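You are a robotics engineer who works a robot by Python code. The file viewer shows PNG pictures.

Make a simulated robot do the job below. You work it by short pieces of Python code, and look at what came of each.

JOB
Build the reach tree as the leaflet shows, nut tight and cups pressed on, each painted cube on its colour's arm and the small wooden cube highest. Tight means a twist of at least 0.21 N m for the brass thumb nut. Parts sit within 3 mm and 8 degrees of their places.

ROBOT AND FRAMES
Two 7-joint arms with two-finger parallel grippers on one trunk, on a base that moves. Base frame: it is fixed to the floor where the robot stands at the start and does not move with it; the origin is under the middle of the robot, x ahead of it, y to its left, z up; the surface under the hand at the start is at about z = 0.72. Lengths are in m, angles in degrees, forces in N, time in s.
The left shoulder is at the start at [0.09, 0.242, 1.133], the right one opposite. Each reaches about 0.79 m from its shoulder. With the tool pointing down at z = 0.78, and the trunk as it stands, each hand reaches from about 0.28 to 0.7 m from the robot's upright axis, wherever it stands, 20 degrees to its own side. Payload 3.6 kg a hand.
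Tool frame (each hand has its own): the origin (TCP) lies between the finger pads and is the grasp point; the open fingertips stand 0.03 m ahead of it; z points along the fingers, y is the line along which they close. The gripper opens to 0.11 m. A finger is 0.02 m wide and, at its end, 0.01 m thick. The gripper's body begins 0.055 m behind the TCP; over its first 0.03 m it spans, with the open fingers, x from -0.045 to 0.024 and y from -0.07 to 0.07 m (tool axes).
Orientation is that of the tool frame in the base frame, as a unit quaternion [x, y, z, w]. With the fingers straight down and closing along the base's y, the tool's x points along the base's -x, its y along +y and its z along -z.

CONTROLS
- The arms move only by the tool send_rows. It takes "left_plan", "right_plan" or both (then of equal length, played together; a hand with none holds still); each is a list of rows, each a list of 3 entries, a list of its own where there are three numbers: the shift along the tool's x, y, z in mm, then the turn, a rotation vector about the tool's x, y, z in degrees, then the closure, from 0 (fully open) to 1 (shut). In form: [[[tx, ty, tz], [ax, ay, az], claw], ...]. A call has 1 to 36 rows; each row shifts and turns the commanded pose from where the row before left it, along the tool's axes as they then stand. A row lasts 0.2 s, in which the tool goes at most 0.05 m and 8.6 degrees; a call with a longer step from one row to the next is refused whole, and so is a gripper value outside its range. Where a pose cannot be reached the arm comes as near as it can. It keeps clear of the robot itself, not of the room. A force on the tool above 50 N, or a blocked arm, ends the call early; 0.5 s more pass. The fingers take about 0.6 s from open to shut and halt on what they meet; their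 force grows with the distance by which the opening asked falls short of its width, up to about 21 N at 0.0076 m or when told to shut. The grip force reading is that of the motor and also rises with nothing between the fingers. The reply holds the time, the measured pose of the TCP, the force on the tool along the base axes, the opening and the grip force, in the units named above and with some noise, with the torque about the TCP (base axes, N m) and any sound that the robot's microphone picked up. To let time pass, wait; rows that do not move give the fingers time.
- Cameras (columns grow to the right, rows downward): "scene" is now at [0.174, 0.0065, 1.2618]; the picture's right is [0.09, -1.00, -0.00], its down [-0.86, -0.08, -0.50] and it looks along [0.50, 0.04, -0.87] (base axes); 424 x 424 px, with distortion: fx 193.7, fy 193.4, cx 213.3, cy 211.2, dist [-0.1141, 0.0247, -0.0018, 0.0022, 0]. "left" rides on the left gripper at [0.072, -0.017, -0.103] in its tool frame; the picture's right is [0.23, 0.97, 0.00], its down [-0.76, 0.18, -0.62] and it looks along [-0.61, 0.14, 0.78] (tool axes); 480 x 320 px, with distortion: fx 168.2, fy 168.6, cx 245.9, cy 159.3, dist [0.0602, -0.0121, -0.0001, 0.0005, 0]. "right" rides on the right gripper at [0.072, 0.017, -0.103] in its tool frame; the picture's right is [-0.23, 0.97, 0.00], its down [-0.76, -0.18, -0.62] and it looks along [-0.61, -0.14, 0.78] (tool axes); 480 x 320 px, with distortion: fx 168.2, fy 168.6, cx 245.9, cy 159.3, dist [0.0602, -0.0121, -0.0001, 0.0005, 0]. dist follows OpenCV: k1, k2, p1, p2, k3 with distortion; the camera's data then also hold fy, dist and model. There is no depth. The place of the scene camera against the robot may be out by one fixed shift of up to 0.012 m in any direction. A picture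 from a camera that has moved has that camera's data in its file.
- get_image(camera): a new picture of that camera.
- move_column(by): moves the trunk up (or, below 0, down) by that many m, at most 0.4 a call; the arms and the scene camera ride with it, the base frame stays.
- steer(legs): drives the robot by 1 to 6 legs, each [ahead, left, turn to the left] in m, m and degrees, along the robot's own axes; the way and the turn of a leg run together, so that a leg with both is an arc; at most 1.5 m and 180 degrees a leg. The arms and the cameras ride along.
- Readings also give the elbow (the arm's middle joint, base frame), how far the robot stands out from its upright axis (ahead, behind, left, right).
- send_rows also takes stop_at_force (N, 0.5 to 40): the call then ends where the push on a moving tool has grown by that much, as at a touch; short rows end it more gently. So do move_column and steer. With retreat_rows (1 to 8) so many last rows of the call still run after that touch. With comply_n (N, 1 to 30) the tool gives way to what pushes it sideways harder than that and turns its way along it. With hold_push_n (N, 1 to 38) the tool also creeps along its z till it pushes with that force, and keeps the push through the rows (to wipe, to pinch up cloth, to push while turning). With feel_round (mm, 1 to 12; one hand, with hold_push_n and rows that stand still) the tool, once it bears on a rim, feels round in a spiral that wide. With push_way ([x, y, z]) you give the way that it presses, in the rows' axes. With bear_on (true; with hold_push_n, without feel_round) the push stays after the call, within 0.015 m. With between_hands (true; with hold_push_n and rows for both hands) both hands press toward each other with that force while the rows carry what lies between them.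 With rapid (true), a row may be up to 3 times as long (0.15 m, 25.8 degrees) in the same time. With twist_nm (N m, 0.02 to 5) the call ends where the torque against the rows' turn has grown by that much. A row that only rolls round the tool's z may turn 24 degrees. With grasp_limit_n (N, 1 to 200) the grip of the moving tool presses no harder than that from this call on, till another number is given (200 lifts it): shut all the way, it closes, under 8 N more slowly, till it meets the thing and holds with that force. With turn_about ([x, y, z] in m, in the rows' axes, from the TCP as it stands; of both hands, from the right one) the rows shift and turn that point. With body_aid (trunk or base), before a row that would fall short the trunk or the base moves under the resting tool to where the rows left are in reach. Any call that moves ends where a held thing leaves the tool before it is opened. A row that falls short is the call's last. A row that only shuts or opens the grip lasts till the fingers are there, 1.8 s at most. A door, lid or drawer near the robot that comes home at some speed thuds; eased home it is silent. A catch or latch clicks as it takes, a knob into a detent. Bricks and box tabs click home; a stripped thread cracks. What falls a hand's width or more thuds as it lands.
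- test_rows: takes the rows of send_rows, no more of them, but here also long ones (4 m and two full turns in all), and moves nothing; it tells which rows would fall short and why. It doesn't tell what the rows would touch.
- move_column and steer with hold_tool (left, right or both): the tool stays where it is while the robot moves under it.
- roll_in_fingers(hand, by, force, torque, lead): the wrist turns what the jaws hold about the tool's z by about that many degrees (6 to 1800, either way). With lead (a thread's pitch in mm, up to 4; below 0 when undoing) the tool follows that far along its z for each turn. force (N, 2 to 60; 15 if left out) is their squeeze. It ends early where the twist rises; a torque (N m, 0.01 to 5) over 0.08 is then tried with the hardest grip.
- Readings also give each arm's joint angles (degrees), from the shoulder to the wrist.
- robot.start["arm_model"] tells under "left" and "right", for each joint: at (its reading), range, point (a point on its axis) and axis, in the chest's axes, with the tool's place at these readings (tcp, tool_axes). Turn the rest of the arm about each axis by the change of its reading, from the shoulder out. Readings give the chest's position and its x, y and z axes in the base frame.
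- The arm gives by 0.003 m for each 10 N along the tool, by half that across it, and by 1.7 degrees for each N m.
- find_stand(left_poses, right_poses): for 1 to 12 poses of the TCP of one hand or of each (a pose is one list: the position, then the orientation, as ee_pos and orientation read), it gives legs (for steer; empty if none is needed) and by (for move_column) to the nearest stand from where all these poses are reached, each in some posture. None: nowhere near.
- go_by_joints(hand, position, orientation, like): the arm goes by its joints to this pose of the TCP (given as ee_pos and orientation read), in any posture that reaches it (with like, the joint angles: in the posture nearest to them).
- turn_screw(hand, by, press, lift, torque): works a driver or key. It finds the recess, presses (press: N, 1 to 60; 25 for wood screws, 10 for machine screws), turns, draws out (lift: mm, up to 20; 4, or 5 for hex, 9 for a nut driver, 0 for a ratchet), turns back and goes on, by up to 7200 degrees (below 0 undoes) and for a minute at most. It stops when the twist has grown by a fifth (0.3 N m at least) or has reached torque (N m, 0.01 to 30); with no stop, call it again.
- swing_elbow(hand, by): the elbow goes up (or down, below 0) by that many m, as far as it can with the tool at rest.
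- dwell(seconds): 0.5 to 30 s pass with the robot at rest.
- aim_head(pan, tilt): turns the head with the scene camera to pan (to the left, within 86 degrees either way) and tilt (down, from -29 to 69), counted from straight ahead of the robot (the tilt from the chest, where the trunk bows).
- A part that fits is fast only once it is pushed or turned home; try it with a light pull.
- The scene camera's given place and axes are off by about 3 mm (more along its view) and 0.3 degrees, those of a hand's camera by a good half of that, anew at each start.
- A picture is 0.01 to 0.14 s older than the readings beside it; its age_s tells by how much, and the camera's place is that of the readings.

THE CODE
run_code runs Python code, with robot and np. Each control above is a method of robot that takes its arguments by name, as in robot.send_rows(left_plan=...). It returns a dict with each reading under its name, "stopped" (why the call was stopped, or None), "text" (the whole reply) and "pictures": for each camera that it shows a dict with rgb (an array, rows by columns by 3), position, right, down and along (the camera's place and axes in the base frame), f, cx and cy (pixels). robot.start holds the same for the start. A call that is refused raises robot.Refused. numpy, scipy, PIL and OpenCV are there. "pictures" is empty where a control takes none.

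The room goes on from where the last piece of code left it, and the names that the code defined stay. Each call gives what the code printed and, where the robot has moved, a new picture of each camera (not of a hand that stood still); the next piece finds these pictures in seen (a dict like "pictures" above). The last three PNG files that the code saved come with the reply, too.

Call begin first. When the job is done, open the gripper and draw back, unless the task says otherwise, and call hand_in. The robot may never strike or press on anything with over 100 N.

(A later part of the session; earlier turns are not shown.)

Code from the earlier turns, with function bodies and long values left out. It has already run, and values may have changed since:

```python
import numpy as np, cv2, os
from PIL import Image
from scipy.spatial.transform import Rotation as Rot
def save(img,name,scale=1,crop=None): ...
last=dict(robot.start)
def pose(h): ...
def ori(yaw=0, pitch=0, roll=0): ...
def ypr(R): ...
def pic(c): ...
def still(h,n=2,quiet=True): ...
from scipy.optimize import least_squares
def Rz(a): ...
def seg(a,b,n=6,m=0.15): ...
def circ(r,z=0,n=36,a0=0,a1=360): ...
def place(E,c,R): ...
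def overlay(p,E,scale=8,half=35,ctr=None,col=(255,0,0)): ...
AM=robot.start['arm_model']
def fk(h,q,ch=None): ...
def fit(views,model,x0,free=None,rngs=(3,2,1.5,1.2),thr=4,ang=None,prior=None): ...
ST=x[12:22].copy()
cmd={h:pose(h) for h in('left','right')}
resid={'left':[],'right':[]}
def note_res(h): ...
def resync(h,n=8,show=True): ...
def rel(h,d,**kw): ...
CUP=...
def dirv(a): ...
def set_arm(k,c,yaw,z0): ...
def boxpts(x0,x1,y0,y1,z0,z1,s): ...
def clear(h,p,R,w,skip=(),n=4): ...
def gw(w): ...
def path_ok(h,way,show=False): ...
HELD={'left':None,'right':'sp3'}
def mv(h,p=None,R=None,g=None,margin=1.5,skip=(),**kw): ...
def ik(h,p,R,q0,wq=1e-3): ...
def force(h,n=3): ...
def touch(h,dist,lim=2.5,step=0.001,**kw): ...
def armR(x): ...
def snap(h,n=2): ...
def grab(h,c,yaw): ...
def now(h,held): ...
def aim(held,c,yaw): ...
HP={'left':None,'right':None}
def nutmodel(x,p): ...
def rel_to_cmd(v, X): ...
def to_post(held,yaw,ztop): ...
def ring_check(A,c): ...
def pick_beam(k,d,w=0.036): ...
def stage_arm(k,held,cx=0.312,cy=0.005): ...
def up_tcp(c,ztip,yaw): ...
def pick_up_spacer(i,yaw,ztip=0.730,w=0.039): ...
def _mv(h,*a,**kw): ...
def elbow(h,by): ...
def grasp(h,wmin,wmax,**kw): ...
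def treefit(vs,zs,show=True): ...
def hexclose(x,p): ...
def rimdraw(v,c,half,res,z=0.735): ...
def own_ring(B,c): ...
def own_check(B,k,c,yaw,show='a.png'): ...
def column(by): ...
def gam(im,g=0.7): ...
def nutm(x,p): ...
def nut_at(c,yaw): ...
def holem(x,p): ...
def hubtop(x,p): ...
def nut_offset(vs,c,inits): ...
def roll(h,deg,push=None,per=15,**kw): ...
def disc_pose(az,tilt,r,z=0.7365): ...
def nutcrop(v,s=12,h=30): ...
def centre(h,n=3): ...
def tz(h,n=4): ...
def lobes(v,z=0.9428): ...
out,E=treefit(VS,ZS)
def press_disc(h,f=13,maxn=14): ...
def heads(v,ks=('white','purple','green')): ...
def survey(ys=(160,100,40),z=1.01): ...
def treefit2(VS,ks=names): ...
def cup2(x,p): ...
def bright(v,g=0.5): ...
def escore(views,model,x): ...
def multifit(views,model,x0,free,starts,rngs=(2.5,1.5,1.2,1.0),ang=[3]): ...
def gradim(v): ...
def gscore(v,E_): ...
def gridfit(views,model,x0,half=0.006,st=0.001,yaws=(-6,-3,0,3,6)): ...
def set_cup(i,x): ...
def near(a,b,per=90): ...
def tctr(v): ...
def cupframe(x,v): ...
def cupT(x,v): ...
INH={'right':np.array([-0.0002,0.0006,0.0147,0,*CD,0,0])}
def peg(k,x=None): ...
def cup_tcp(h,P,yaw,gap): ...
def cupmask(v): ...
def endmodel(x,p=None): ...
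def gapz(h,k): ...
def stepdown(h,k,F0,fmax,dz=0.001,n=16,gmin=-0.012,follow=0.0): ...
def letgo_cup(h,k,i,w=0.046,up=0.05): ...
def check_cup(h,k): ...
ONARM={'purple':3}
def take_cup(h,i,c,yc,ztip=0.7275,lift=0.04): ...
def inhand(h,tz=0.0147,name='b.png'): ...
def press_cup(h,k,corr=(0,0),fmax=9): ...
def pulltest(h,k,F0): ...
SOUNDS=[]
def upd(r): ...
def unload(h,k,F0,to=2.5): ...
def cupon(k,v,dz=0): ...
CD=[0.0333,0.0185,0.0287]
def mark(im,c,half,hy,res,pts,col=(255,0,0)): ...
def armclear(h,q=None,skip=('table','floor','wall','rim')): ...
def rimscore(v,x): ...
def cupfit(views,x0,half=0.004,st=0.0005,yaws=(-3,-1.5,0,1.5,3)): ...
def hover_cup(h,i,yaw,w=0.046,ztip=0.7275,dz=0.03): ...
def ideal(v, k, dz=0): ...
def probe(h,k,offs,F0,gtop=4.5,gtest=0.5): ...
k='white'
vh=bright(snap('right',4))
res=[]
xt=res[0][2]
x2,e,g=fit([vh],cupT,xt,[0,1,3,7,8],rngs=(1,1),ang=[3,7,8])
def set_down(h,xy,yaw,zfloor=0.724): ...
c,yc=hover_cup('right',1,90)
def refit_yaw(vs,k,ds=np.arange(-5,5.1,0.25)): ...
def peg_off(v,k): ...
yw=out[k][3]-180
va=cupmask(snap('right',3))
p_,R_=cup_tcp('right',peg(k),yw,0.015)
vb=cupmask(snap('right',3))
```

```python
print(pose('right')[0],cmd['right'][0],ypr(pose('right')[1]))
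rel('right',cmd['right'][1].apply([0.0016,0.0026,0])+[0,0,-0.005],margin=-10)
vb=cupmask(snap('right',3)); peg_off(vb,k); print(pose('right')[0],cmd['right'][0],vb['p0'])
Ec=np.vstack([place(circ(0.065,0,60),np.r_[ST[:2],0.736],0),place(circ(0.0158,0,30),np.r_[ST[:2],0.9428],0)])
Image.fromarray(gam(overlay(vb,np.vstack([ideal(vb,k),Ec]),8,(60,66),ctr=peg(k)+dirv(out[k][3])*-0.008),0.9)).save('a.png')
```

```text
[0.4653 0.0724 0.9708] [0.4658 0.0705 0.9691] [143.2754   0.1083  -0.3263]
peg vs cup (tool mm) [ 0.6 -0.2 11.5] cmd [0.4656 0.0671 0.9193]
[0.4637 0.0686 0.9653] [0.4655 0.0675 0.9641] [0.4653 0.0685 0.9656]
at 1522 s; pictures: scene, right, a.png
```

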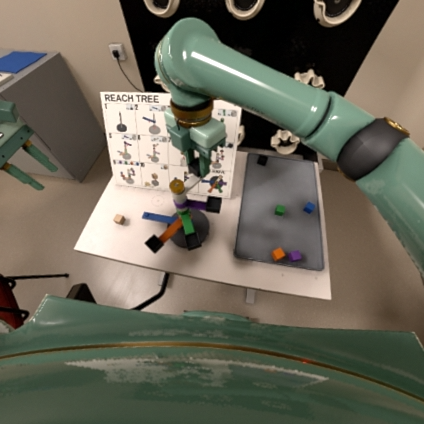

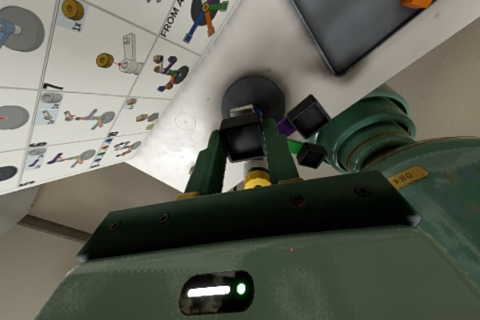

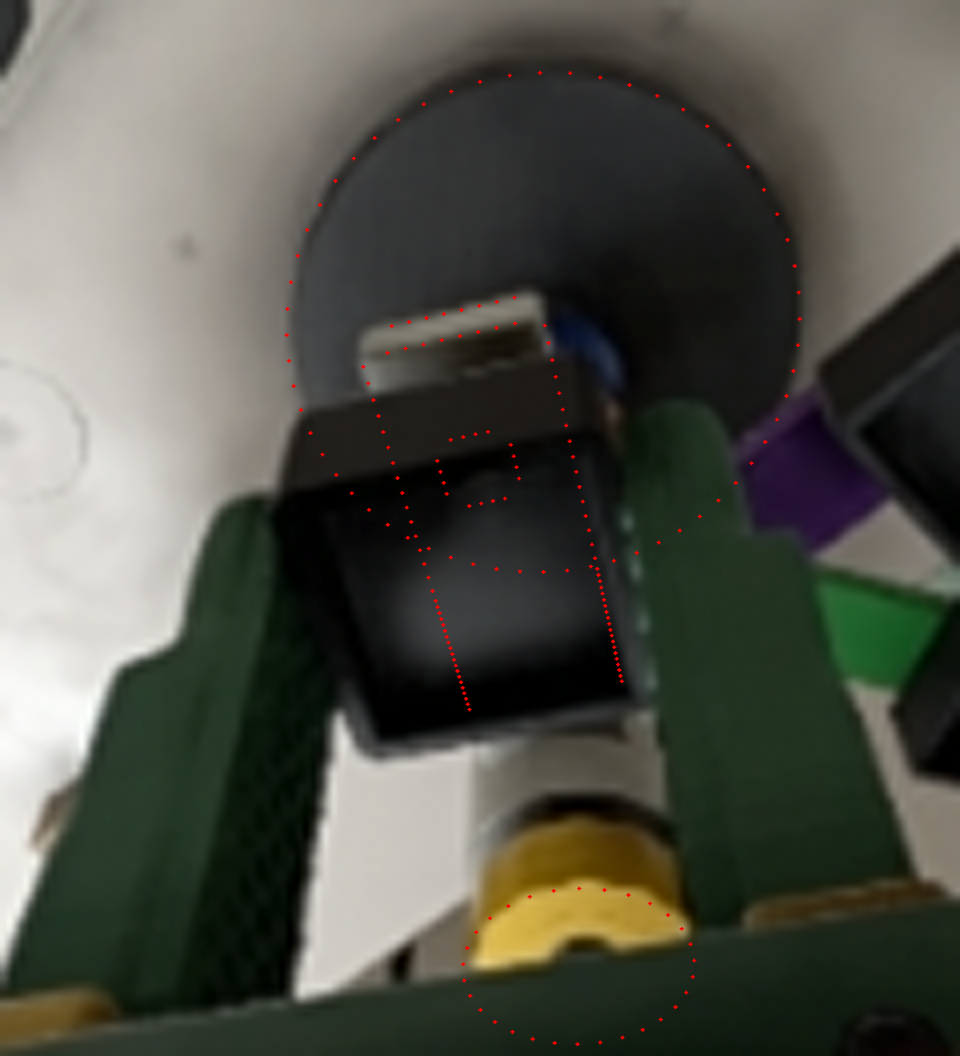

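```python
out[k][3]=322.5; set_arm(k,out[k][:2],out[k][3],out[k][2]-0.0205)
mv('right',cmd['right'][0]+cmd['right'][1].apply([0.0006,0,0]),ori(142.5,0),margin=-10)
F0,T0=force('right',6); print(F0)
ok=probe('right',k,[(0,0),(0.9,0),(0.9,1.0),(0,1.0),(0,-1.0),(0.9,-1.0),(-0.9,0)],F0,gtop=3.5,gtest=-2.0)
if ok: print(stepdown('right',k,F0,6,follow=0.00015))
```

```text
[ 0.8  0.2 -0.8]
(0, 0) [-0.8  0.4  1.2] [0.4639 0.069  0.9528]
-3.0 0.9528 [ 0.1 -0.3  1.4] [ 0.02 -0.04  0.03] 0.0334 []
-4.0 0.9524 [-2.  -0.1  3.5] [ 0.04 -0.02  0.  ] 0.0334 []
-5.0 0.948 [-1.9  0.1  0.9] [0.03 0.03 0.  ] 0.0334 []
-6.0 0.9483 [-0.8  0.7  1.2] [-0.01  0.04  0.02] 0.0334 []
-7.0 0.948 [-0.8  0.3  0.5] [-0.01  0.01  0.01] 0.0334 []
-8.0 0.9479 [-0.1  0.2  1.8] [ 0.03 -0.03 -0.02] 0.0334 []
  **  1535.4 heard: snap
   >> heard: snap
-9.0 0.9479 [-0.4  1.1  4.5] [0.   0.04 0.  ] 0.0334 ['heard: snap']
right t 1536.3 p [0.4639 0.0693 0.9479] yaw/tilt [142.6   0.1   0. ] F [0.4, 0.3, 4.6] T [-0.02, 0.04, 0.01] w 0.0334 gf 21.1 stop None
   err [-1.7  1.8  3.8] [0.  0.1 0.1]
-10.0 0.9479 [-1.4 -0.   4.2] [-0.04  0.08  0.03] 0.0334 []
right t 1537.4 p [0.4639 0.0693 0.9478] yaw/tilt [142.6   0.1   0. ] F [-0.5, -1.6, 10.1] T [-0.02, 0.12, 0.05] w 0.0334 gf 21.2 stop None
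   err [-1.7  1.8  4.7] [0.  0.1 0.1]
-11.0 0.9477 [0.2 1.  8.9] [-0.02  0.11  0.06] 0.0334 []
['heard: snap']
at 1538 s; pictures: scene, right
```

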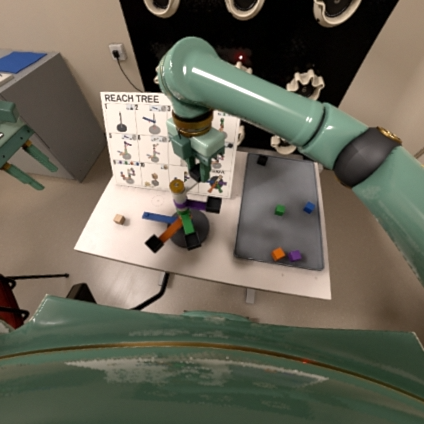

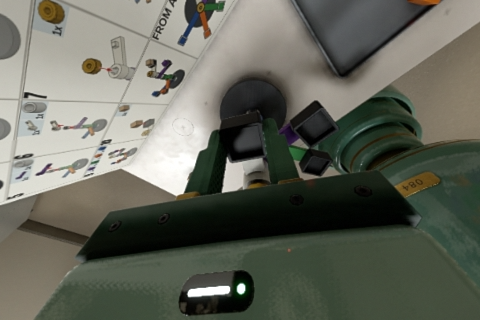

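```python
unload('right',k,np.array([0.3,0.2,-0.2]))
letgo_cup('right',k,1); ONARM[k]=1; v=check_cup('right',k); print(SOUNDS[-2:])
mv('right',[0.48,-0.10,1.01],ori(110,0)); mv('right',[0.56,-0.17,0.90],ori(45,0))
print(CUP[0])
def tilt_tcp(c,ztip,yaw,pitch,back=0.0):
    # lowest fingertip edge at ztip; the pads' middle line crosses c about 8 mm behind the tips
    R=ori(yaw,pitch); s=np.sin(np.radians(abs(pitch))); tip=np.r_[c[:2],ztip+0.01*s]+dirv(yaw)*0.008*np.sin(np.radians(pitch))
    return tip-R.apply([0,0,0.03]),R
for pt in (10,15,20,25,30):
    p_,R_=tilt_tcp(CUP[0],0.727,-20,pt)
    print(pt,path_ok('right',[(np.array([0.62,-0.15,0.85]),ori(-10,pt)),(p_+[0,0,0.04],R_),(p_,R_)],True),clear('right',p_,R_,0.046,('floor','table'),4))
```

```text
-11.0 [-1.  -1.4  8.6] | right t 1539.2 p [0.4639 0.0694 0.9477] yaw/tilt [142.7  -0.    0.1] F [1.4, -1.0, 6.1] T [0.01, 0.03, 0.02] w 0.0334 gf 21.4 stop None
   err [-1.7  1.9  3.3] [-0.1  0.   0.2]
-9.7 [ 1.5 -0.5  5.8] | -8.9 [2.2 0.  4.3] | -8.5 [-2.  0.  2.] | 
cup-peg [ 0.1 -0.4] yaw -1.2 0.25 0.92
[(1460.1, 'heard: snap'), (1535.4, 'heard: snap')]
[  0.7114  -0.1268   0.7446 -21.0806   0.0333   0.0185   0.0287]
    9 right hand would fall short: row 7, 8, 9 (row 7: the arm is stretched; short by 0.012 m and 1.0 degrees; the last pose is in reach with the trunk moved by -0.15 m; with body_aid the robot looks for a place from which the rows are in reach)
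10 False [(6.3, 'fing', 'cup0'), (9.7, 'fing', 'rim'), (18.9, 'body', 'leaflet'), (30.4, 'cam', 'leaflet')]
    9 right hand would fall short: row 8, 9 (row 8: the arm is stretched; short by 0.007 m and 0.0 degrees; the last pose is in reach with the trunk moved by -0.1 m; with body_aid the robot looks for a place from which the rows are in reach)
15 False [(6.3, 'fing', 'cup0'), (9.3, 'fing', 'rim'), (15.8, 'body', 'leaflet'), (27.6, 'cam', 'leaflet')]
20 True [(6.2, 'fing', 'cup0'), (8.9, 'fing', 'rim'), (12.9, 'body', 'leaflet'), (25.0, 'cam', 'leaflet')]
25 True [(6.2, 'fing', 'cup0'), (8.6, 'fing', 'rim'), (10.1, 'body', 'leaflet'), (22.8, 'cam', 'leaflet')]
30 True [(6.2, 'fing', 'cup0'), (7.4, 'body', 'leaflet'), (8.7, 'fing', 'rim'), (20.9, 'cam', 'leaflet')]
at 1549 s; pictures: scene, right, a.png
```

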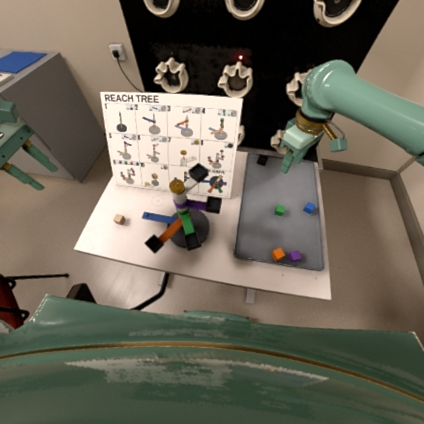

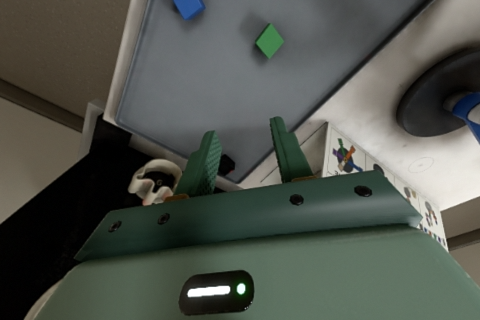

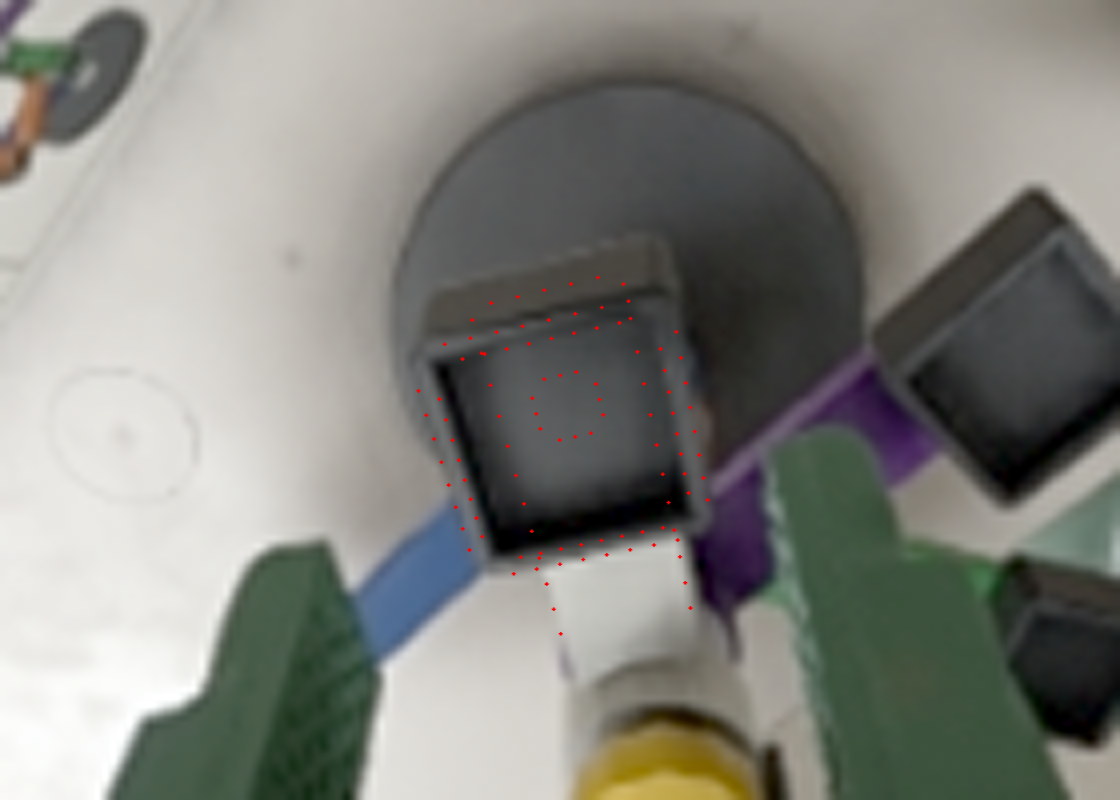

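```python
CUP[0][2]=0.7425; set_cup(0,CUP[0])
p_,R_=tilt_tcp(CUP[0],0.727,-15,22); print(clear('right',p_,R_,0.048,('floor','table'),4),path_ok('right',[(np.array([0.62,-0.16,0.85]),ori(-10,22)),(p_+[0,0,0.04],R_),(p_,R_)],True))
mv('right',[0.62,-0.17,0.85],ori(-10,22),g=gw(0.048)); mv('right',p_+[-0.01,-0.015,0.045],R_,step=0.02); print(armclear('right'))
mv('right',p_+[0,0,0.03],R_,step=0.01); still('right',2); resync('right',3); print(armclear('right'),last['right_joint angles'])
v=bright(snap('right',3)); x1,s=cupfit([v],np.r_[CUP[0][:4],CD],0.005); c=rel_to_cmd(v,x1); print(x1,s,c)
Image.fromarray(overlay(v,cup2(x1,v),8,(60,45),ctr=x1[:3])).save('a.png')
save(gam(pic('scene')['rgb']),'s.png',6,(200,80,340,200))
```

```text
[(6.0, 'fing', 'cup0'), (11.2, 'fing', 'rim'), (16.1, 'body', 'leaflet'), (33.9, 'wrist', 'leaflet')] True
[(58, 'leaflet'), (175, 'cup1')]
resync right 3 [-2.6  0.6  0.4] [ 0.06  0.17 -0.07]
[(37, 'leaflet'), (162, 'cup1')] [81.4, 6.0, -81.4, 41.1, 75.8, -77.9, 77.8]
[  0.7114  -0.1261   0.7425 -19.5806   0.0333   0.0185   0.0287] 9.229252221022605 [ 0.7114 -0.1262  0.742 ]
at 1555 s; pictures: scene, right, a.png, s.png
```

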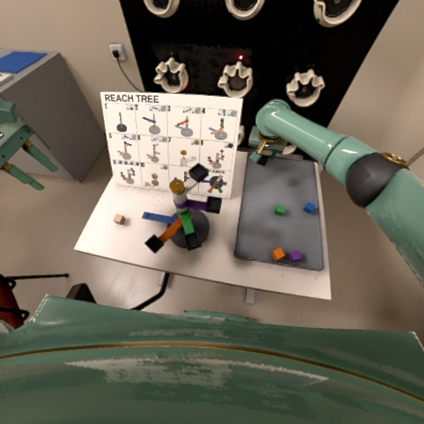

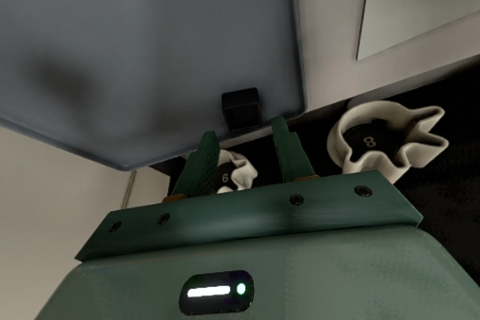

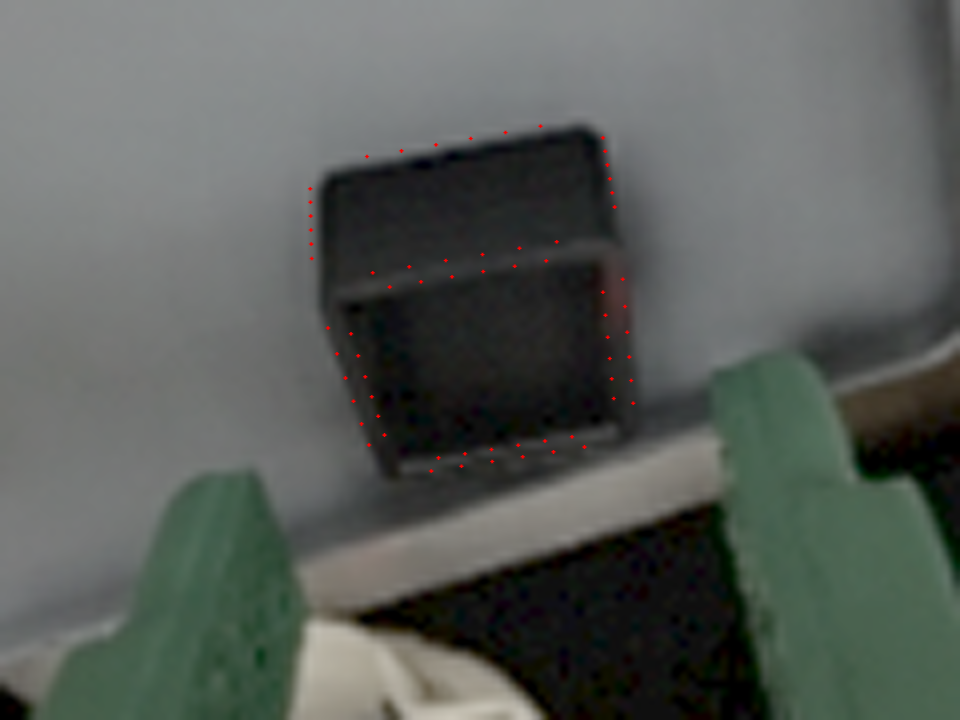

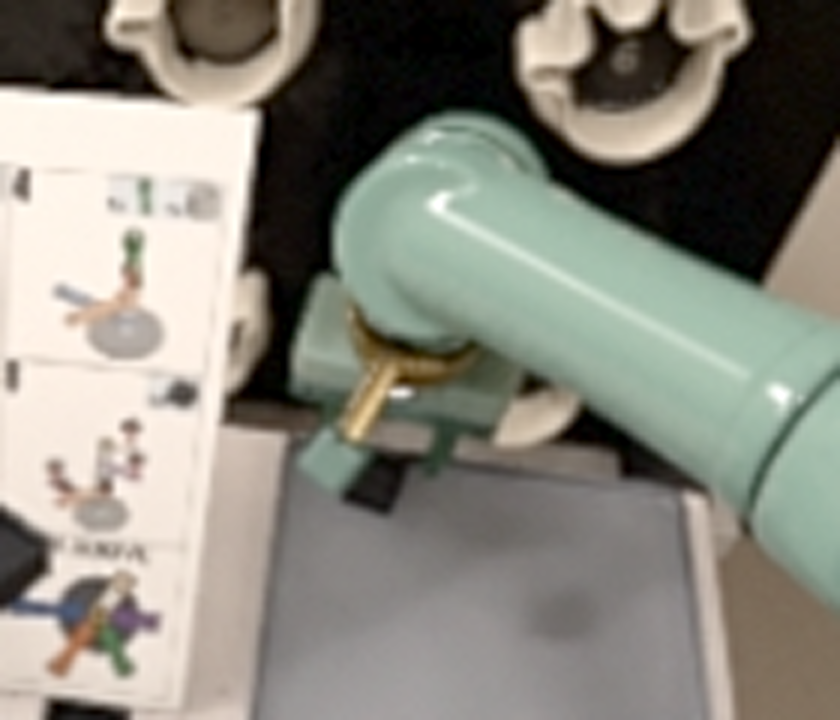

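```python
p_,R_=tilt_tcp(c,0.727,-19,22)
mv('right',np.r_[p_[:2],cmd['right'][0][2]],R_); r=mv('right',p_,R_,step=0.006,stop_at_force=4); assert not r['stopped']
grasp('right',0.031,0.035); HELD['right']='cup0'
held=grab('right',np.r_[c[:2],0.7425],-19); HP['right']=held['c']+held['R'].apply(boxpts(-0.017,0.017,-0.017,0.017,-0.0185,0,0.004))
rel('right',[-0.003,0,0.04],margin=-10,step=0.02); mv('right',[0.60,-0.18,0.84]); print(last['right_gripper_width'])
for xy in ((0.38,-0.085),(0.38,-0.10),(0.40,-0.09)):
    for yw_ in (-95,-5,85,175):
        p2,R2=up_tcp(xy,0.7275,yw_); y0=ypr(cmd['left'][1])[0]
        print(xy,yw_,path_ok('left',[(np.array([0.38,0.25,1.05]),ori((y0+yw_)/2,0)),(np.r_[p2[:2],1.02],R2),(p2,R2)],True),clear('left',p2,R2,0.046,('floor','table'),2))
```

```text
right t 1557.8 p [ 0.7062 -0.1217  0.7583] yaw/tilt [-19.   22.1   0.1] F [-0.4, 0.1, 0.1] T [-0.01, 0.0, 0.02] w 0.0332 gf 21.2 stop None
   err [ 2.6  1.9 -0.3] [ 0.  -0.1  0. ]
0.0332
    23 left hand would fall short: row 12, 13, 14, 15, 16, 17, 18, 19, 20, 21, 22, 23 (row 12: joint 7 at its end (1 is at the shoulder); short by 0.006 m and 2.0 degrees; another posture of the arm reaches the last pose; with body_aid the robot looks for a place fro
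(0.38, -0.085) -95 False [(10.9, 'cam', 'cup3'), (12.0, 'fing', 'rim')]
(0.38, -0.085) -5 True [(9.1, 'fing', 'rim'), (18.8, 'fing', 'cube_orange')]
(0.38, -0.085) 85 True [(12.0, 'fing', 'rim'), (46.6, 'fing', 'cube_orange')]
(0.38, -0.085) 175 True [(9.1, 'fing', 'rim'), (18.8, 'fing', 'cube_orange')]
    23 left hand would fall short: row 13, 14, 15, 16, 17, 18, 19, 20, 21, 22, 23 (row 13: joint 7 at its end (1 is at the shoulder); short by 0.04 m and 11.0 degrees; another posture of the arm reaches the last pose; with body_aid the robot looks for a place from wh
(0.38, -0.1) -95 False [(13.3, 'fing', 'rim'), (18.6, 'cam', 'cup3')]
(0.38, -0.1) -5 True [(10.5, 'fing', 'cube_orange'), (20.6, 'fing', 'rim')]
(0.38, -0.1) 85 True [(13.3, 'fing', 'rim'), (31.7, 'fing', 'cube_orange')]
(0.38, -0.1) 175 True [(10.5, 'fing', 'cube_orange'), (20.6, 'fing', 'rim')]
    23 left hand would fall short: row 12, 13, 14, 15, 16, 17, 18, 19, 20, 21, 22, 23 (row 12: joint 7 at its end (1 is at the shoulder); short by 0.015 m and 5.0 degrees; another posture of the arm reaches the last pose; with body_aid the robot looks for a place fro
(0.4, -0.09) -95 False [(6.7, 'cam', 'purple'), (8.7, 'cam', 'cup3')]
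(0.4, -0.09) -5 True [(12.4, 'fing', 'rim'), (32.8, 'fing', 'cube_orange')]
(0.4, -0.09) 85 True [(27.1, 'fing', 'rim'), (43.4, 'fing', 'cube_orange')]
(0.4, -0.09) 175 True [(12.4, 'fing', 'rim'), (32.8, 'fing', 'cube_orange')]
at 1560 s; pictures: scene, right
```

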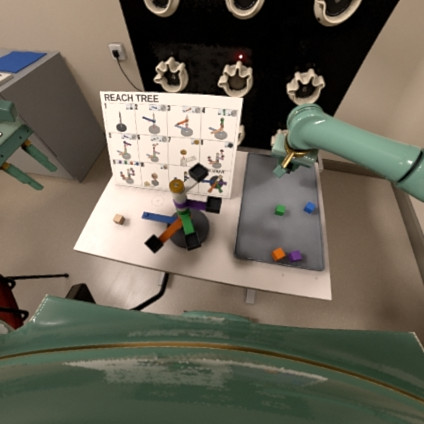

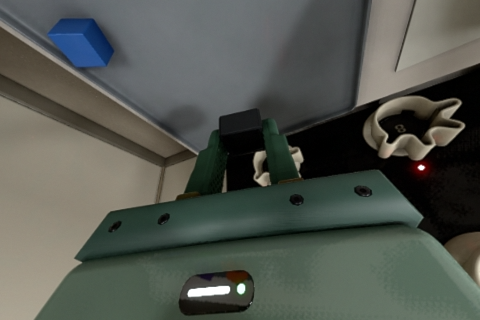

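```python
SPOT=np.array([0.378,-0.085])
p_,R_=aim(held,np.r_[SPOT,0.7425],85); print(p_,ypr(R_),clear('right',p_,R_,0.046,('floor','table','cup0'),3))
mv('right',[0.45,-0.16,0.85],ori(60,22)); mv('right',p_+[0,0,0.04],R_); still('right',2); resync('right',3); mv('right',p_+[0,0,0.006],R_,step=0.01)
touch('right',0.011,lim=2.5); print(now('right',held))
mv('right',g=gw(0.046),hold=2,margin=-20); HELD['right']=None; HP['right']=None
CUP[0][:4]=[*SPOT,0.7425,-5]; set_cup(0,CUP[0])
rel('right',[0,0,0.04],margin=-10,step=0.02)
v=bright(snap('right',3)); x1,s=cupfit([v],np.r_[CUP[0][:4],CD],0.005); print(x1,s); CUP[0]=x1; set_cup(0,x1)
Image.fromarray(overlay(v,cup2(x1,v),8,(60,45),ctr=x1[:3])).save('a.png')
mv('right',[0.42,-0.25,0.88],ori(85,5)); mv('right',[0.42,-0.42,0.93],ori(85,0)); print(SOUNDS[-1])
```

```text
[ 0.3773 -0.0932  0.7586] [85. 22. -0.] [(10.0, 'fing', 'rim'), (25.8, 'load', 'rim'), (38.3, 'fing', 'cube_orange')]
resync right 3 [ 2.   0.8 -1.1] [-0.02 -0.33  0.14]
right t 1568.0 p [ 0.3767 -0.0935  0.757 ] yaw/tilt [84.9 21.9  0.1] F [0.2, -0.1, 1.7] T [0.06, -0.04, 0.04] w 0.0332 gf 21.0 stop stopped in row 11 (right hand): the force on the tool changed by as much as was asked; the commanded pose now lies on the row's line, as far along as the tool got
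   err [-0.6 -0.3  0. ] [-0.   0.1 -0. ]
touch True [-0.1  0.8  1.3] [ 0.04 -0.05  0.03]
(array([ 0.378 , -0.085 ,  0.7409]), np.float64(85.0), array([0., 0.]))
[ 0.377  -0.0865  0.7425 -5.75    0.0333  0.0185  0.0287] 11.745289020677468
(1535.4, 'heard: snap')
at 1575 s; pictures: scene, right, a.png
```

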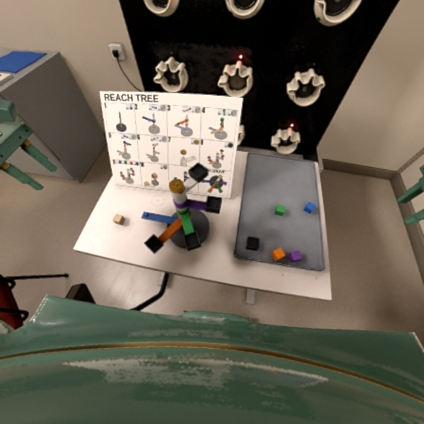

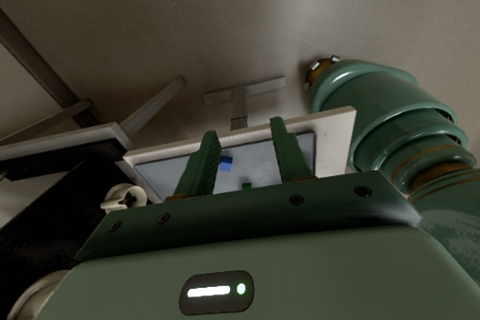

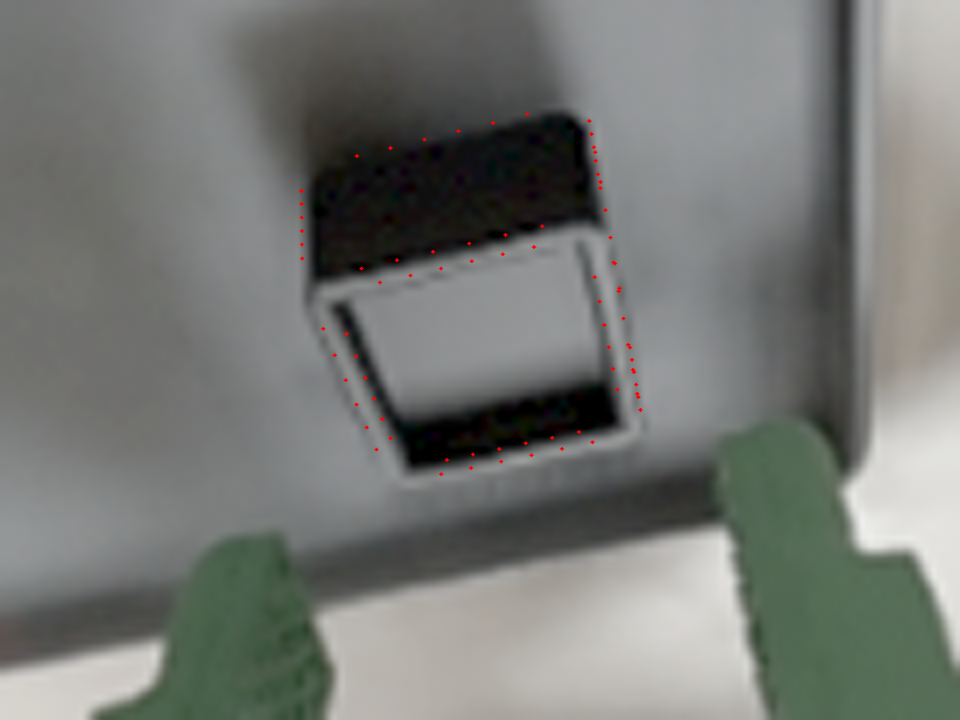

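```python
still('left',1); resid['left']=[]; note_res('left'); resync('left')
def careful(h,p,R,step=0.04,need=20,**kw):
    p0,R0=cmd[h]; p=np.array(p,float); rv=(R0.inv()*R).as_rotvec(); n=max(1,int(np.ceil(np.linalg.norm(p-p0)/step)),int(np.ceil(np.degrees(np.linalg.norm(rv))/35)))
    for i in range(1,n+1):
        pi=p0+(p-p0)*i/n; Ri=R0*Rot.from_rotvec(rv*i/n); q,e=ik(h,pi,Ri,np.array(last[h+'_joint angles']))
        pr=armclear(h,q)[0]
        if pr[0]<need: raise RuntimeError(f'arm would be near {pr} at {pi}')
        mv(h,pi,Ri,quiet=True,**kw); ac=armclear(h)[0]
        if ac[0]<60: print('  ',np.round(pi,3),'pred',pr,'is',ac,last[h+'_elbow'])
    print(h,np.round(pose(h)[0],4),armclear(h),last[h+'_elbow'],last[h+'_joint angles'])
careful('left',[0.38,0.28,1.05],ori(85,0),0.08)
careful('left',[0.36,0.10,1.05],ori(85,0),0.06)
careful('left',[0.375,-0.086,1.02],ori(85,0),0.06)
q,e=ik('left',np.array([0.377,-0.086,0.7575]),ori(85,0),np.array(last['left_joint angles'])); print(q,e,armclear('left',q))
```

```text
resync left 1 [ 0.5 -0.1  0. ] [0.03 0.13 0.05]
left [0.3782 0.2792 1.0502] [(280, 'nut'), (285, 'post')] [0.2517, 0.5115, 1.1187] [91.5, 63.2, -54.7, 129.4, -137.7, 149.7, -88.9]
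left [0.3606 0.1001 1.0497] [(216, 'nut'), (220, 'post')] [0.3759, 0.3696, 1.1381] [101.0, 29.2, -66.2, 126.3, -130.3, 140.6, -49.9]
left [ 0.3762 -0.0851  1.02  ] [(152, 'nut'), (155, 'post')] [0.4012, 0.1946, 1.1408] [101.9, -3.6, -75.9, 97.1, -135.5, 131.2, -41.7]
[  72.    -2.1  -93.3   88.1 -152.7  105.5  -36.6] 0.0 [(-17, 'nut'), (-6, 'post')]
at 1583 s; pictures: scene, left
```

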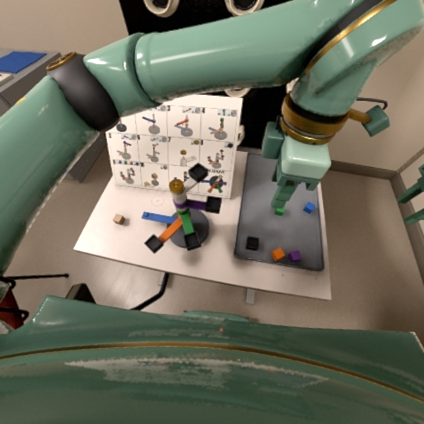

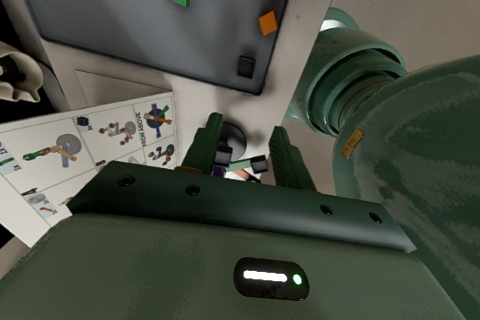

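```python
def ik_elbow(h,p,R,q0,ze):
    rg=np.array(AM[h]['range'],float)
    def f(q):
        a,b,pts,_=fk(h,q); return np.r_[(a-p)*100,(b*R.inv()).as_rotvec()*20,(pts[3][2]-ze)*2,1e-4*(q-q0)]
    s=least_squares(f,np.clip(q0,rg[:,0]+3,rg[:,1]-3),bounds=(rg[:,0]+2,rg[:,1]-2)); return np.round(s.x,1),round(float(np.linalg.norm(s.fun[:6])),3),fk(h,s.x)[2][3]
for z in (0.92,0.84,0.7575):
    for ze in (1.05,1.1,1.15,1.2,1.3):
        q,e,el=ik_elbow('left',np.array([0.377,-0.086,z]),ori(85,0),np.array(last['left_joint angles']),ze); print(z,ze,q,e,np.round(el,3),armclear('left',q))
```

```text
0.92 1.05 [  85.4   -3.   -79.2   98.6 -151.6  130.2  -43.7] 0.0 [0.39  0.197 1.05 ] [(65, 'nut'), (68, 'post')]
0.92 1.1 [  95.7   -1.9  -88.5   98.6 -132.6  113.2  -31.9] 0.0 [0.4   0.202 1.1  ] [(104, 'nut'), (104, 'post')]
0.92 1.15 [ 105.8   -2.4  -97.5   98.6 -116.8   98.2  -24.5] 0.0 [0.401 0.2   1.15 ] [(135, 'nut'), (137, 'post')]
0.92 1.2 [ 116.    -4.6 -106.7   98.6 -101.7   83.7  -20.2] 0.0 [0.392 0.189 1.2  ] [(160, 'nut'), (163, 'post')]
0.92 1.3 [ 140.5  -17.3 -128.1   98.6  -58.5   52.3  -26.4] 0.0 [0.328 0.127 1.3  ] [(180, 'cup3'), (182, 'cup1')]
0.84 1.05 [  86.9   -1.9  -94.5   95.5 -138.5  106.   -30.2] 0.0 [0.391 0.202 1.05 ] [(45, 'nut'), (46, 'post')]
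0.84 1.1 [  97.1   -3.6 -104.3   95.5 -122.9   91.3  -21.8] 0.0 [0.399 0.194 1.1  ] [(73, 'nut'), (76, 'post')]
0.84 1.15 [ 107.3   -7.1 -113.9   95.5 -107.7   76.7  -16. ] 0.0 [0.397 0.177 1.15 ] [(99, 'nut'), (104, 'post')]
0.84 1.2 [ 118.   -13.  -123.9   95.5  -90.3   61.2  -13.5] 0.0 [0.382 0.148 1.2  ] [(112, 'cup3'), (122, 'nut')]
0.84 1.3 [ 128.5  -21.  -133.5   95.5  -68.7   46.2  -17.1] 0.004 [0.353 0.11  1.241] [(112, 'cup3'), (130, 'purple')]
0.7575 1.05 [  88.3   -5.6 -110.9   88.  -127.3   83.6  -20.8] 0.0 [0.388 0.184 1.05 ] [(16, 'nut'), (21, 'post')]
0.7575 1.1 [  98.6  -10.7 -122.2   88.  -110.8   68.4  -13.6] 0.0 [0.392 0.16  1.1  ] [(41, 'cup3'), (45, 'nut')]
0.7575 1.15 [ 109.4  -18.9 -134.2   88.   -90.7   51.4  -10.1] 0.0 [0.379 0.121 1.15 ] [(52, 'cup3'), (69, 'purple')]
0.7575 1.2 [ 111.5  -21.  -136.7   88.   -85.7   47.8  -10.2] 0.003 [0.374 0.111 1.159] [(53, 'cup3'), (70, 'purple')]
0.7575 1.3 [ 111.6  -21.  -136.7   88.1  -85.7   47.8  -10.2] 0.009 [0.374 0.111 1.159] [(53, 'cup3'), (70, 'purple')]
at 1583 s; pictures: none, as the robot has not moved
```

```python
def descend_high(h,p,R,ze=1.145,step=0.03,need=30,**kw):
    p=np.array(p,float)
    while np.linalg.norm(p-cmd[h][0])>1e-5:
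        if last[h+'_elbow'][2]<ze-0.008: elbow(h,ze+0.01-last[h+'_elbow'][2])
        d=p-cmd[h][0]; n=np.linalg.norm(d); pi=p if n<=step*1.2 else cmd[h][0]+d/n*step
        q,e=ik(h,pi,R,np.array(last[h+'_joint angles'])); pr=armclear(h,q)[0]
        if pr[0]<need: raise RuntimeError(f'arm would be near {pr} at {pi}')
        r=mv(h,pi,R,quiet=True,**kw); print(np.round(pose(h)[0],4),pr,armclear(h)[0],last[h+'_elbow'],last[h+'_joint angles'])
        if r['stopped']: raise RuntimeError('stopped')
mv('left',g=gw(0.046)); elbow('left',0.06)
p_,R_=up_tcp(CUP[0],0.7275,near(CUP[0][3],85))
descend_high('left',p_+[0,0,0.03],R_)
c,yc=hover_cup('left',0,85)
```

```text
elbow [0.393, 0.2025, 1.1978] [114.5, -1.9, -86.7, 97.0, -113.2, 111.4, -31.8] [2.  0.1 0.3]
[ 0.3777 -0.0853  0.9882] (180, 'nut') (180, 'nut') [0.3999, 0.2024, 1.1776] [111.1, -1.7, -89.2, 98.4, -115.3, 108.6, -30.2]
[ 0.3771 -0.0848  0.9601] (158, 'nut') (159, 'nut') [0.4003, 0.2018, 1.1621] [108.1, -1.9, -91.7, 98.9, -117.3, 105.8, -28.3]
[ 0.3769 -0.0844  0.9305] (135, 'nut') (136, 'nut') [0.4043, 0.2031, 1.1423] [105.0, -2.1, -94.3, 98.9, -119.4, 103.0, -26.8]
[ 0.377  -0.086   0.8996] (112, 'nut') (113, 'nut') [0.4016, 0.1995, 1.1236] [101.9, -2.3, -96.9, 98.6, -121.6, 100.2, -25.4]
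elbow [0.402, 0.1985, 1.1491] [106.4, -3.1, -101.6, 98.4, -114.5, 92.9, -22.5] [ 1.1  0.6 -0. ]
[ 0.3781 -0.0862  0.8682] (103, 'nut') (103, 'nut') [0.4, 0.192, 1.1307] [103.1, -3.9, -104.3, 96.9, -116.7, 90.2, -21.5]
elbow [0.3957, 0.1868, 1.1507] [107.4, -5.1, -108.1, 96.9, -110.4, 84.2, -19.3] [ 2.1 -0.1 -2.2]
[ 0.3782 -0.0866  0.8381] (91, 'nut') (89, 'nut') [0.3972, 0.1818, 1.1346] [104.0, -6.1, -110.8, 95.3, -112.6, 81.7, -18.1]
elbow [0.3987, 0.1734, 1.1544] [108.0, -7.8, -114.9, 95.2, -106.4, 75.5, -16.2] [ 2.  -0.2 -1.7]
[ 0.3797 -0.0872  0.8074] (80, 'nut') (79, 'nut') [0.3957, 0.167, 1.1301] [104.3, -8.9, -117.5, 92.6, -108.4, 73.2, -15.6]
elbow [0.3911, 0.1519, 1.1554] [109.9, -11.8, -122.6, 92.9, -99.8, 65.4, -13.5] [ 3.  -0.7 -2.7]
[ 0.3776 -0.086   0.7855] (69, 'cup3') (67, 'cup3') [0.3929, 0.1545, 1.1353] [106.3, -11.8, -123.3, 91.4, -103.1, 65.6, -13.0]
yaw 84.2 [(3.7, 'fing', 'floor'), (6.5, 'fing', 'cup0'), (7.0, 'fing', 'table'), (9.0, 'fing', 'rim')]
resync left 8 [ 1.9 -0.1 -2.1] [0.18 0.16 0.3 ]
[ 0.3768 -0.0863  0.7425 -2.75    0.0333  0.0185  0.0287] 11.39 cmd frame [ 0.377  -0.0863  0.7427]
at 1596 s; pictures: scene, left, a.png
```

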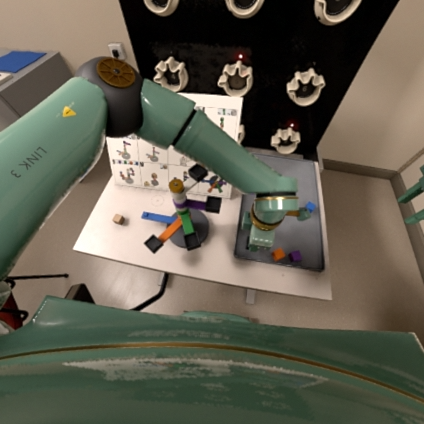

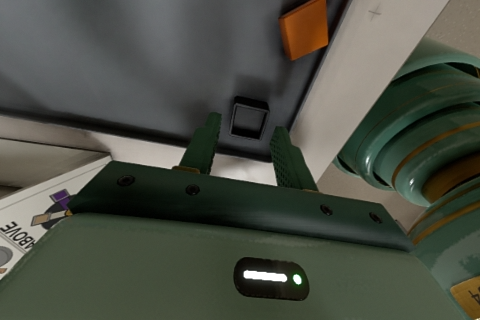

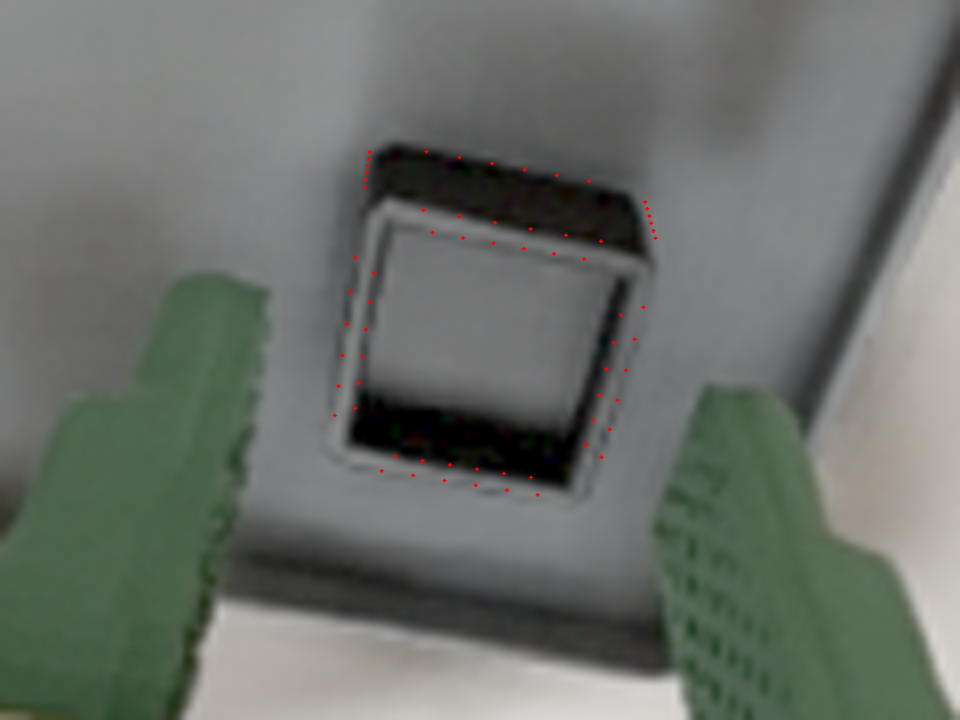

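```python
print(last['left_elbow'],armclear('left'))
q,e=ik('left',np.r_[c[:2],0.7575],ori(85.5,0),np.array(last['left_joint angles'])); print(armclear('left',q)); assert armclear('left',q)[0][0]>30
take_cup('left',0,c,-4.5,lift=0.04); print(armclear('left')); inhand('left')
```

```text
[0.3929, 0.1545, 1.1353] [(67, 'cup3'), (73, 'nut')]
[(45, 'cup3'), (55, 'nut')]
left t 1599.1 p [ 0.3756 -0.0872  0.7588] yaw/tilt [85.4  0.  -0.2] F [-0.2, 0.0, 1.8] T [0.03, 0.0, 0.02] w 0.0332 gf 21.3 stop None
   err [-1.4 -0.9  1.3] [-0.  -0.2 -0.1]
(array([0.3, 0.5, 0.5]), array([0.05, 0.  , 0.01]))
0.0332
[(75, 'cup3'), (77, 'nut')]
in hand [-0.7  0.5 14.7] 0.27 0.97 free [-1.1  0.5 15.4] 0.7 0.29
at 1602 s; pictures: scene, left, b.png
```

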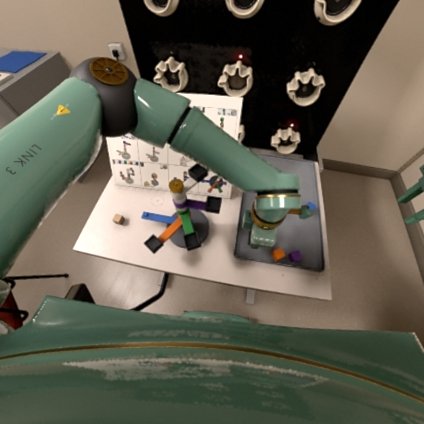

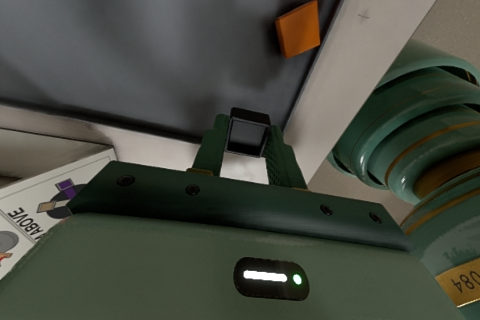

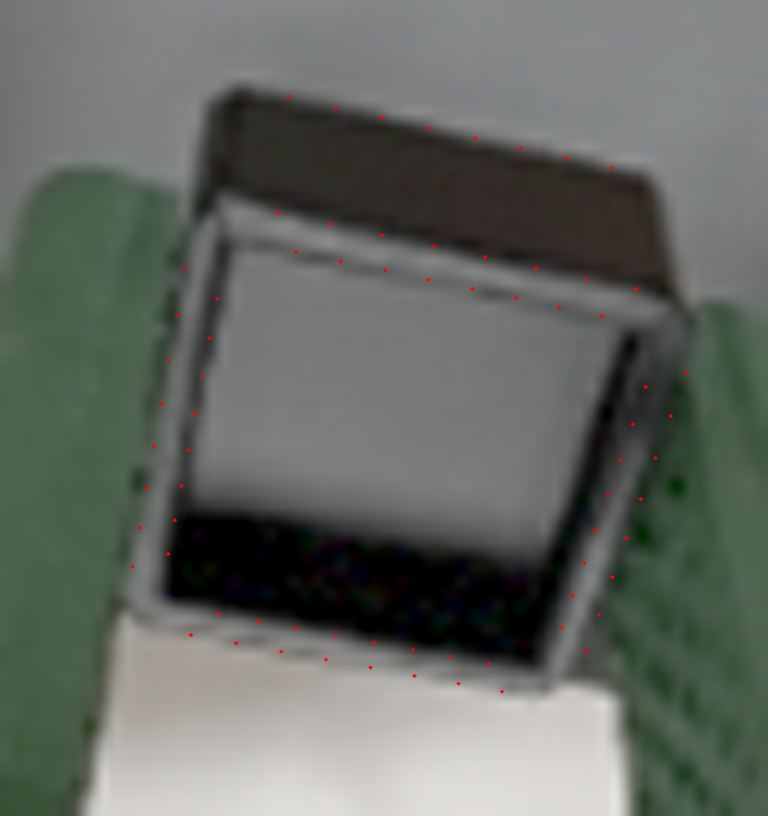

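```python
INH['left'][1]=0.0
careful('left',[0.375,-0.086,1.03],cmd['left'][1],0.06)
k='blue'; yw=out[k][3]+180
careful('left',[0.37,0.10,1.04],ori(140,0),0.06); careful('left',[0.41,0.26,1.0],ori(200,0),0.06)
p_,R_=cup_tcp('left',peg(k),yw,0.062); p2,_=cup_tcp('left',peg(k),yw,-0.01)
print(path_ok('left',[(np.r_[p_[:2],0.95],R_),(p2,R_)],True),clear('left',p2,R_,0.046,(k,),3))
```

```text
left [ 0.373  -0.0851  1.0332] [(255, 'nut'), (258, 'post')] [0.3653, 0.1977, 1.2779] [131.3, -2.4, -100.1, 97.6, -88.4, 90.9, -27.7]
left [0.3688 0.1017 1.0408] [(233, 'nut'), (234, 'post')] [0.3265, 0.3854, 1.2809] [136.3, 32.4, -105.2, 126.0, -91.2, 92.1, 19.2]
left [0.4107 0.2584 0.9994] [(228, 'nut'), (234, 'post')] [0.2454, 0.4995, 1.224] [138.6, 59.6, -120.0, 126.4, -103.8, 97.8, 51.1]
True [(37.2, 'load', 'table'), (40.7, 'fing', 'table'), (42.4, 'body', 'cup2')]
at 1612 s; pictures: scene, left
```

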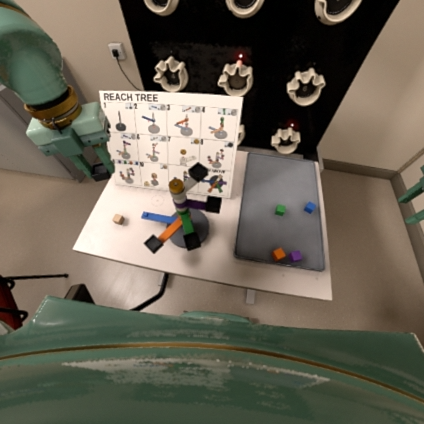

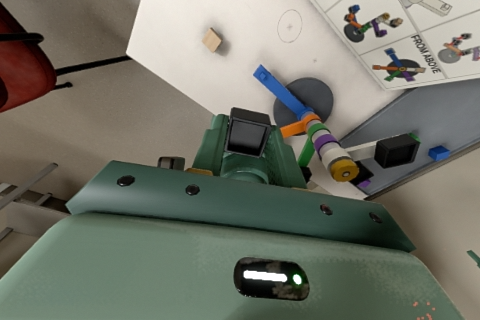

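```python
careful('left',np.r_[p_[:2],0.95],R_,0.06); careful('left',p_,R_,0.05); still('left',2); resync('left',2); mv('left',p_,R_)
va=cupmask(snap('left',3)); q,x=peg_off(va,k)
p_,R_=cup_tcp('left',peg(k),yw,0.015); mv('left',p_,R_,step=0.015)
vb=cupmask(snap('left',3)); peg_off(vb,k); print(pose('left')[0],cmd['left'][0],vb['p0'],armclear('left'))
Image.fromarray(np.hstack([gam(overlay(v,ideal(v,k),10,(36,50),ctr=peg(k)+dirv(out[k][3])*-0.008),0.7) for v in (va,vb)])).save('a.png')
```

```text
left [0.426  0.2326 0.95  ] [(170, 'nut'), (176, 'post')] [0.285, 0.4793, 1.2041] [123.3, 54.1, -115.1, 123.6, -110.5, 92.2, 122.0]
left [0.4237 0.2329 0.8621] [(100, 'nut'), (109, 'post')] [0.2961, 0.4738, 1.1572] [110.7, 52.6, -117.9, 121.7, -119.7, 82.5, 129.1]
resync left 2 [-1.4 -0.7 -0. ] [-0.04 -0.04 -0.32]
peg vs cup (tool mm) [-0.2 -0.7 63.2] cmd [0.4251 0.233  0.7668]
peg vs cup (tool mm) [-2.8 -2.3 16.5] cmd [0.4233 0.2306 0.7665]
[0.4278 0.2344 0.8186] [0.4259 0.2338 0.8162] [0.4274 0.2342 0.8178] [(74, 'nut'), (83, 'white')]
at 1621 s; pictures: scene, left, a.png
```

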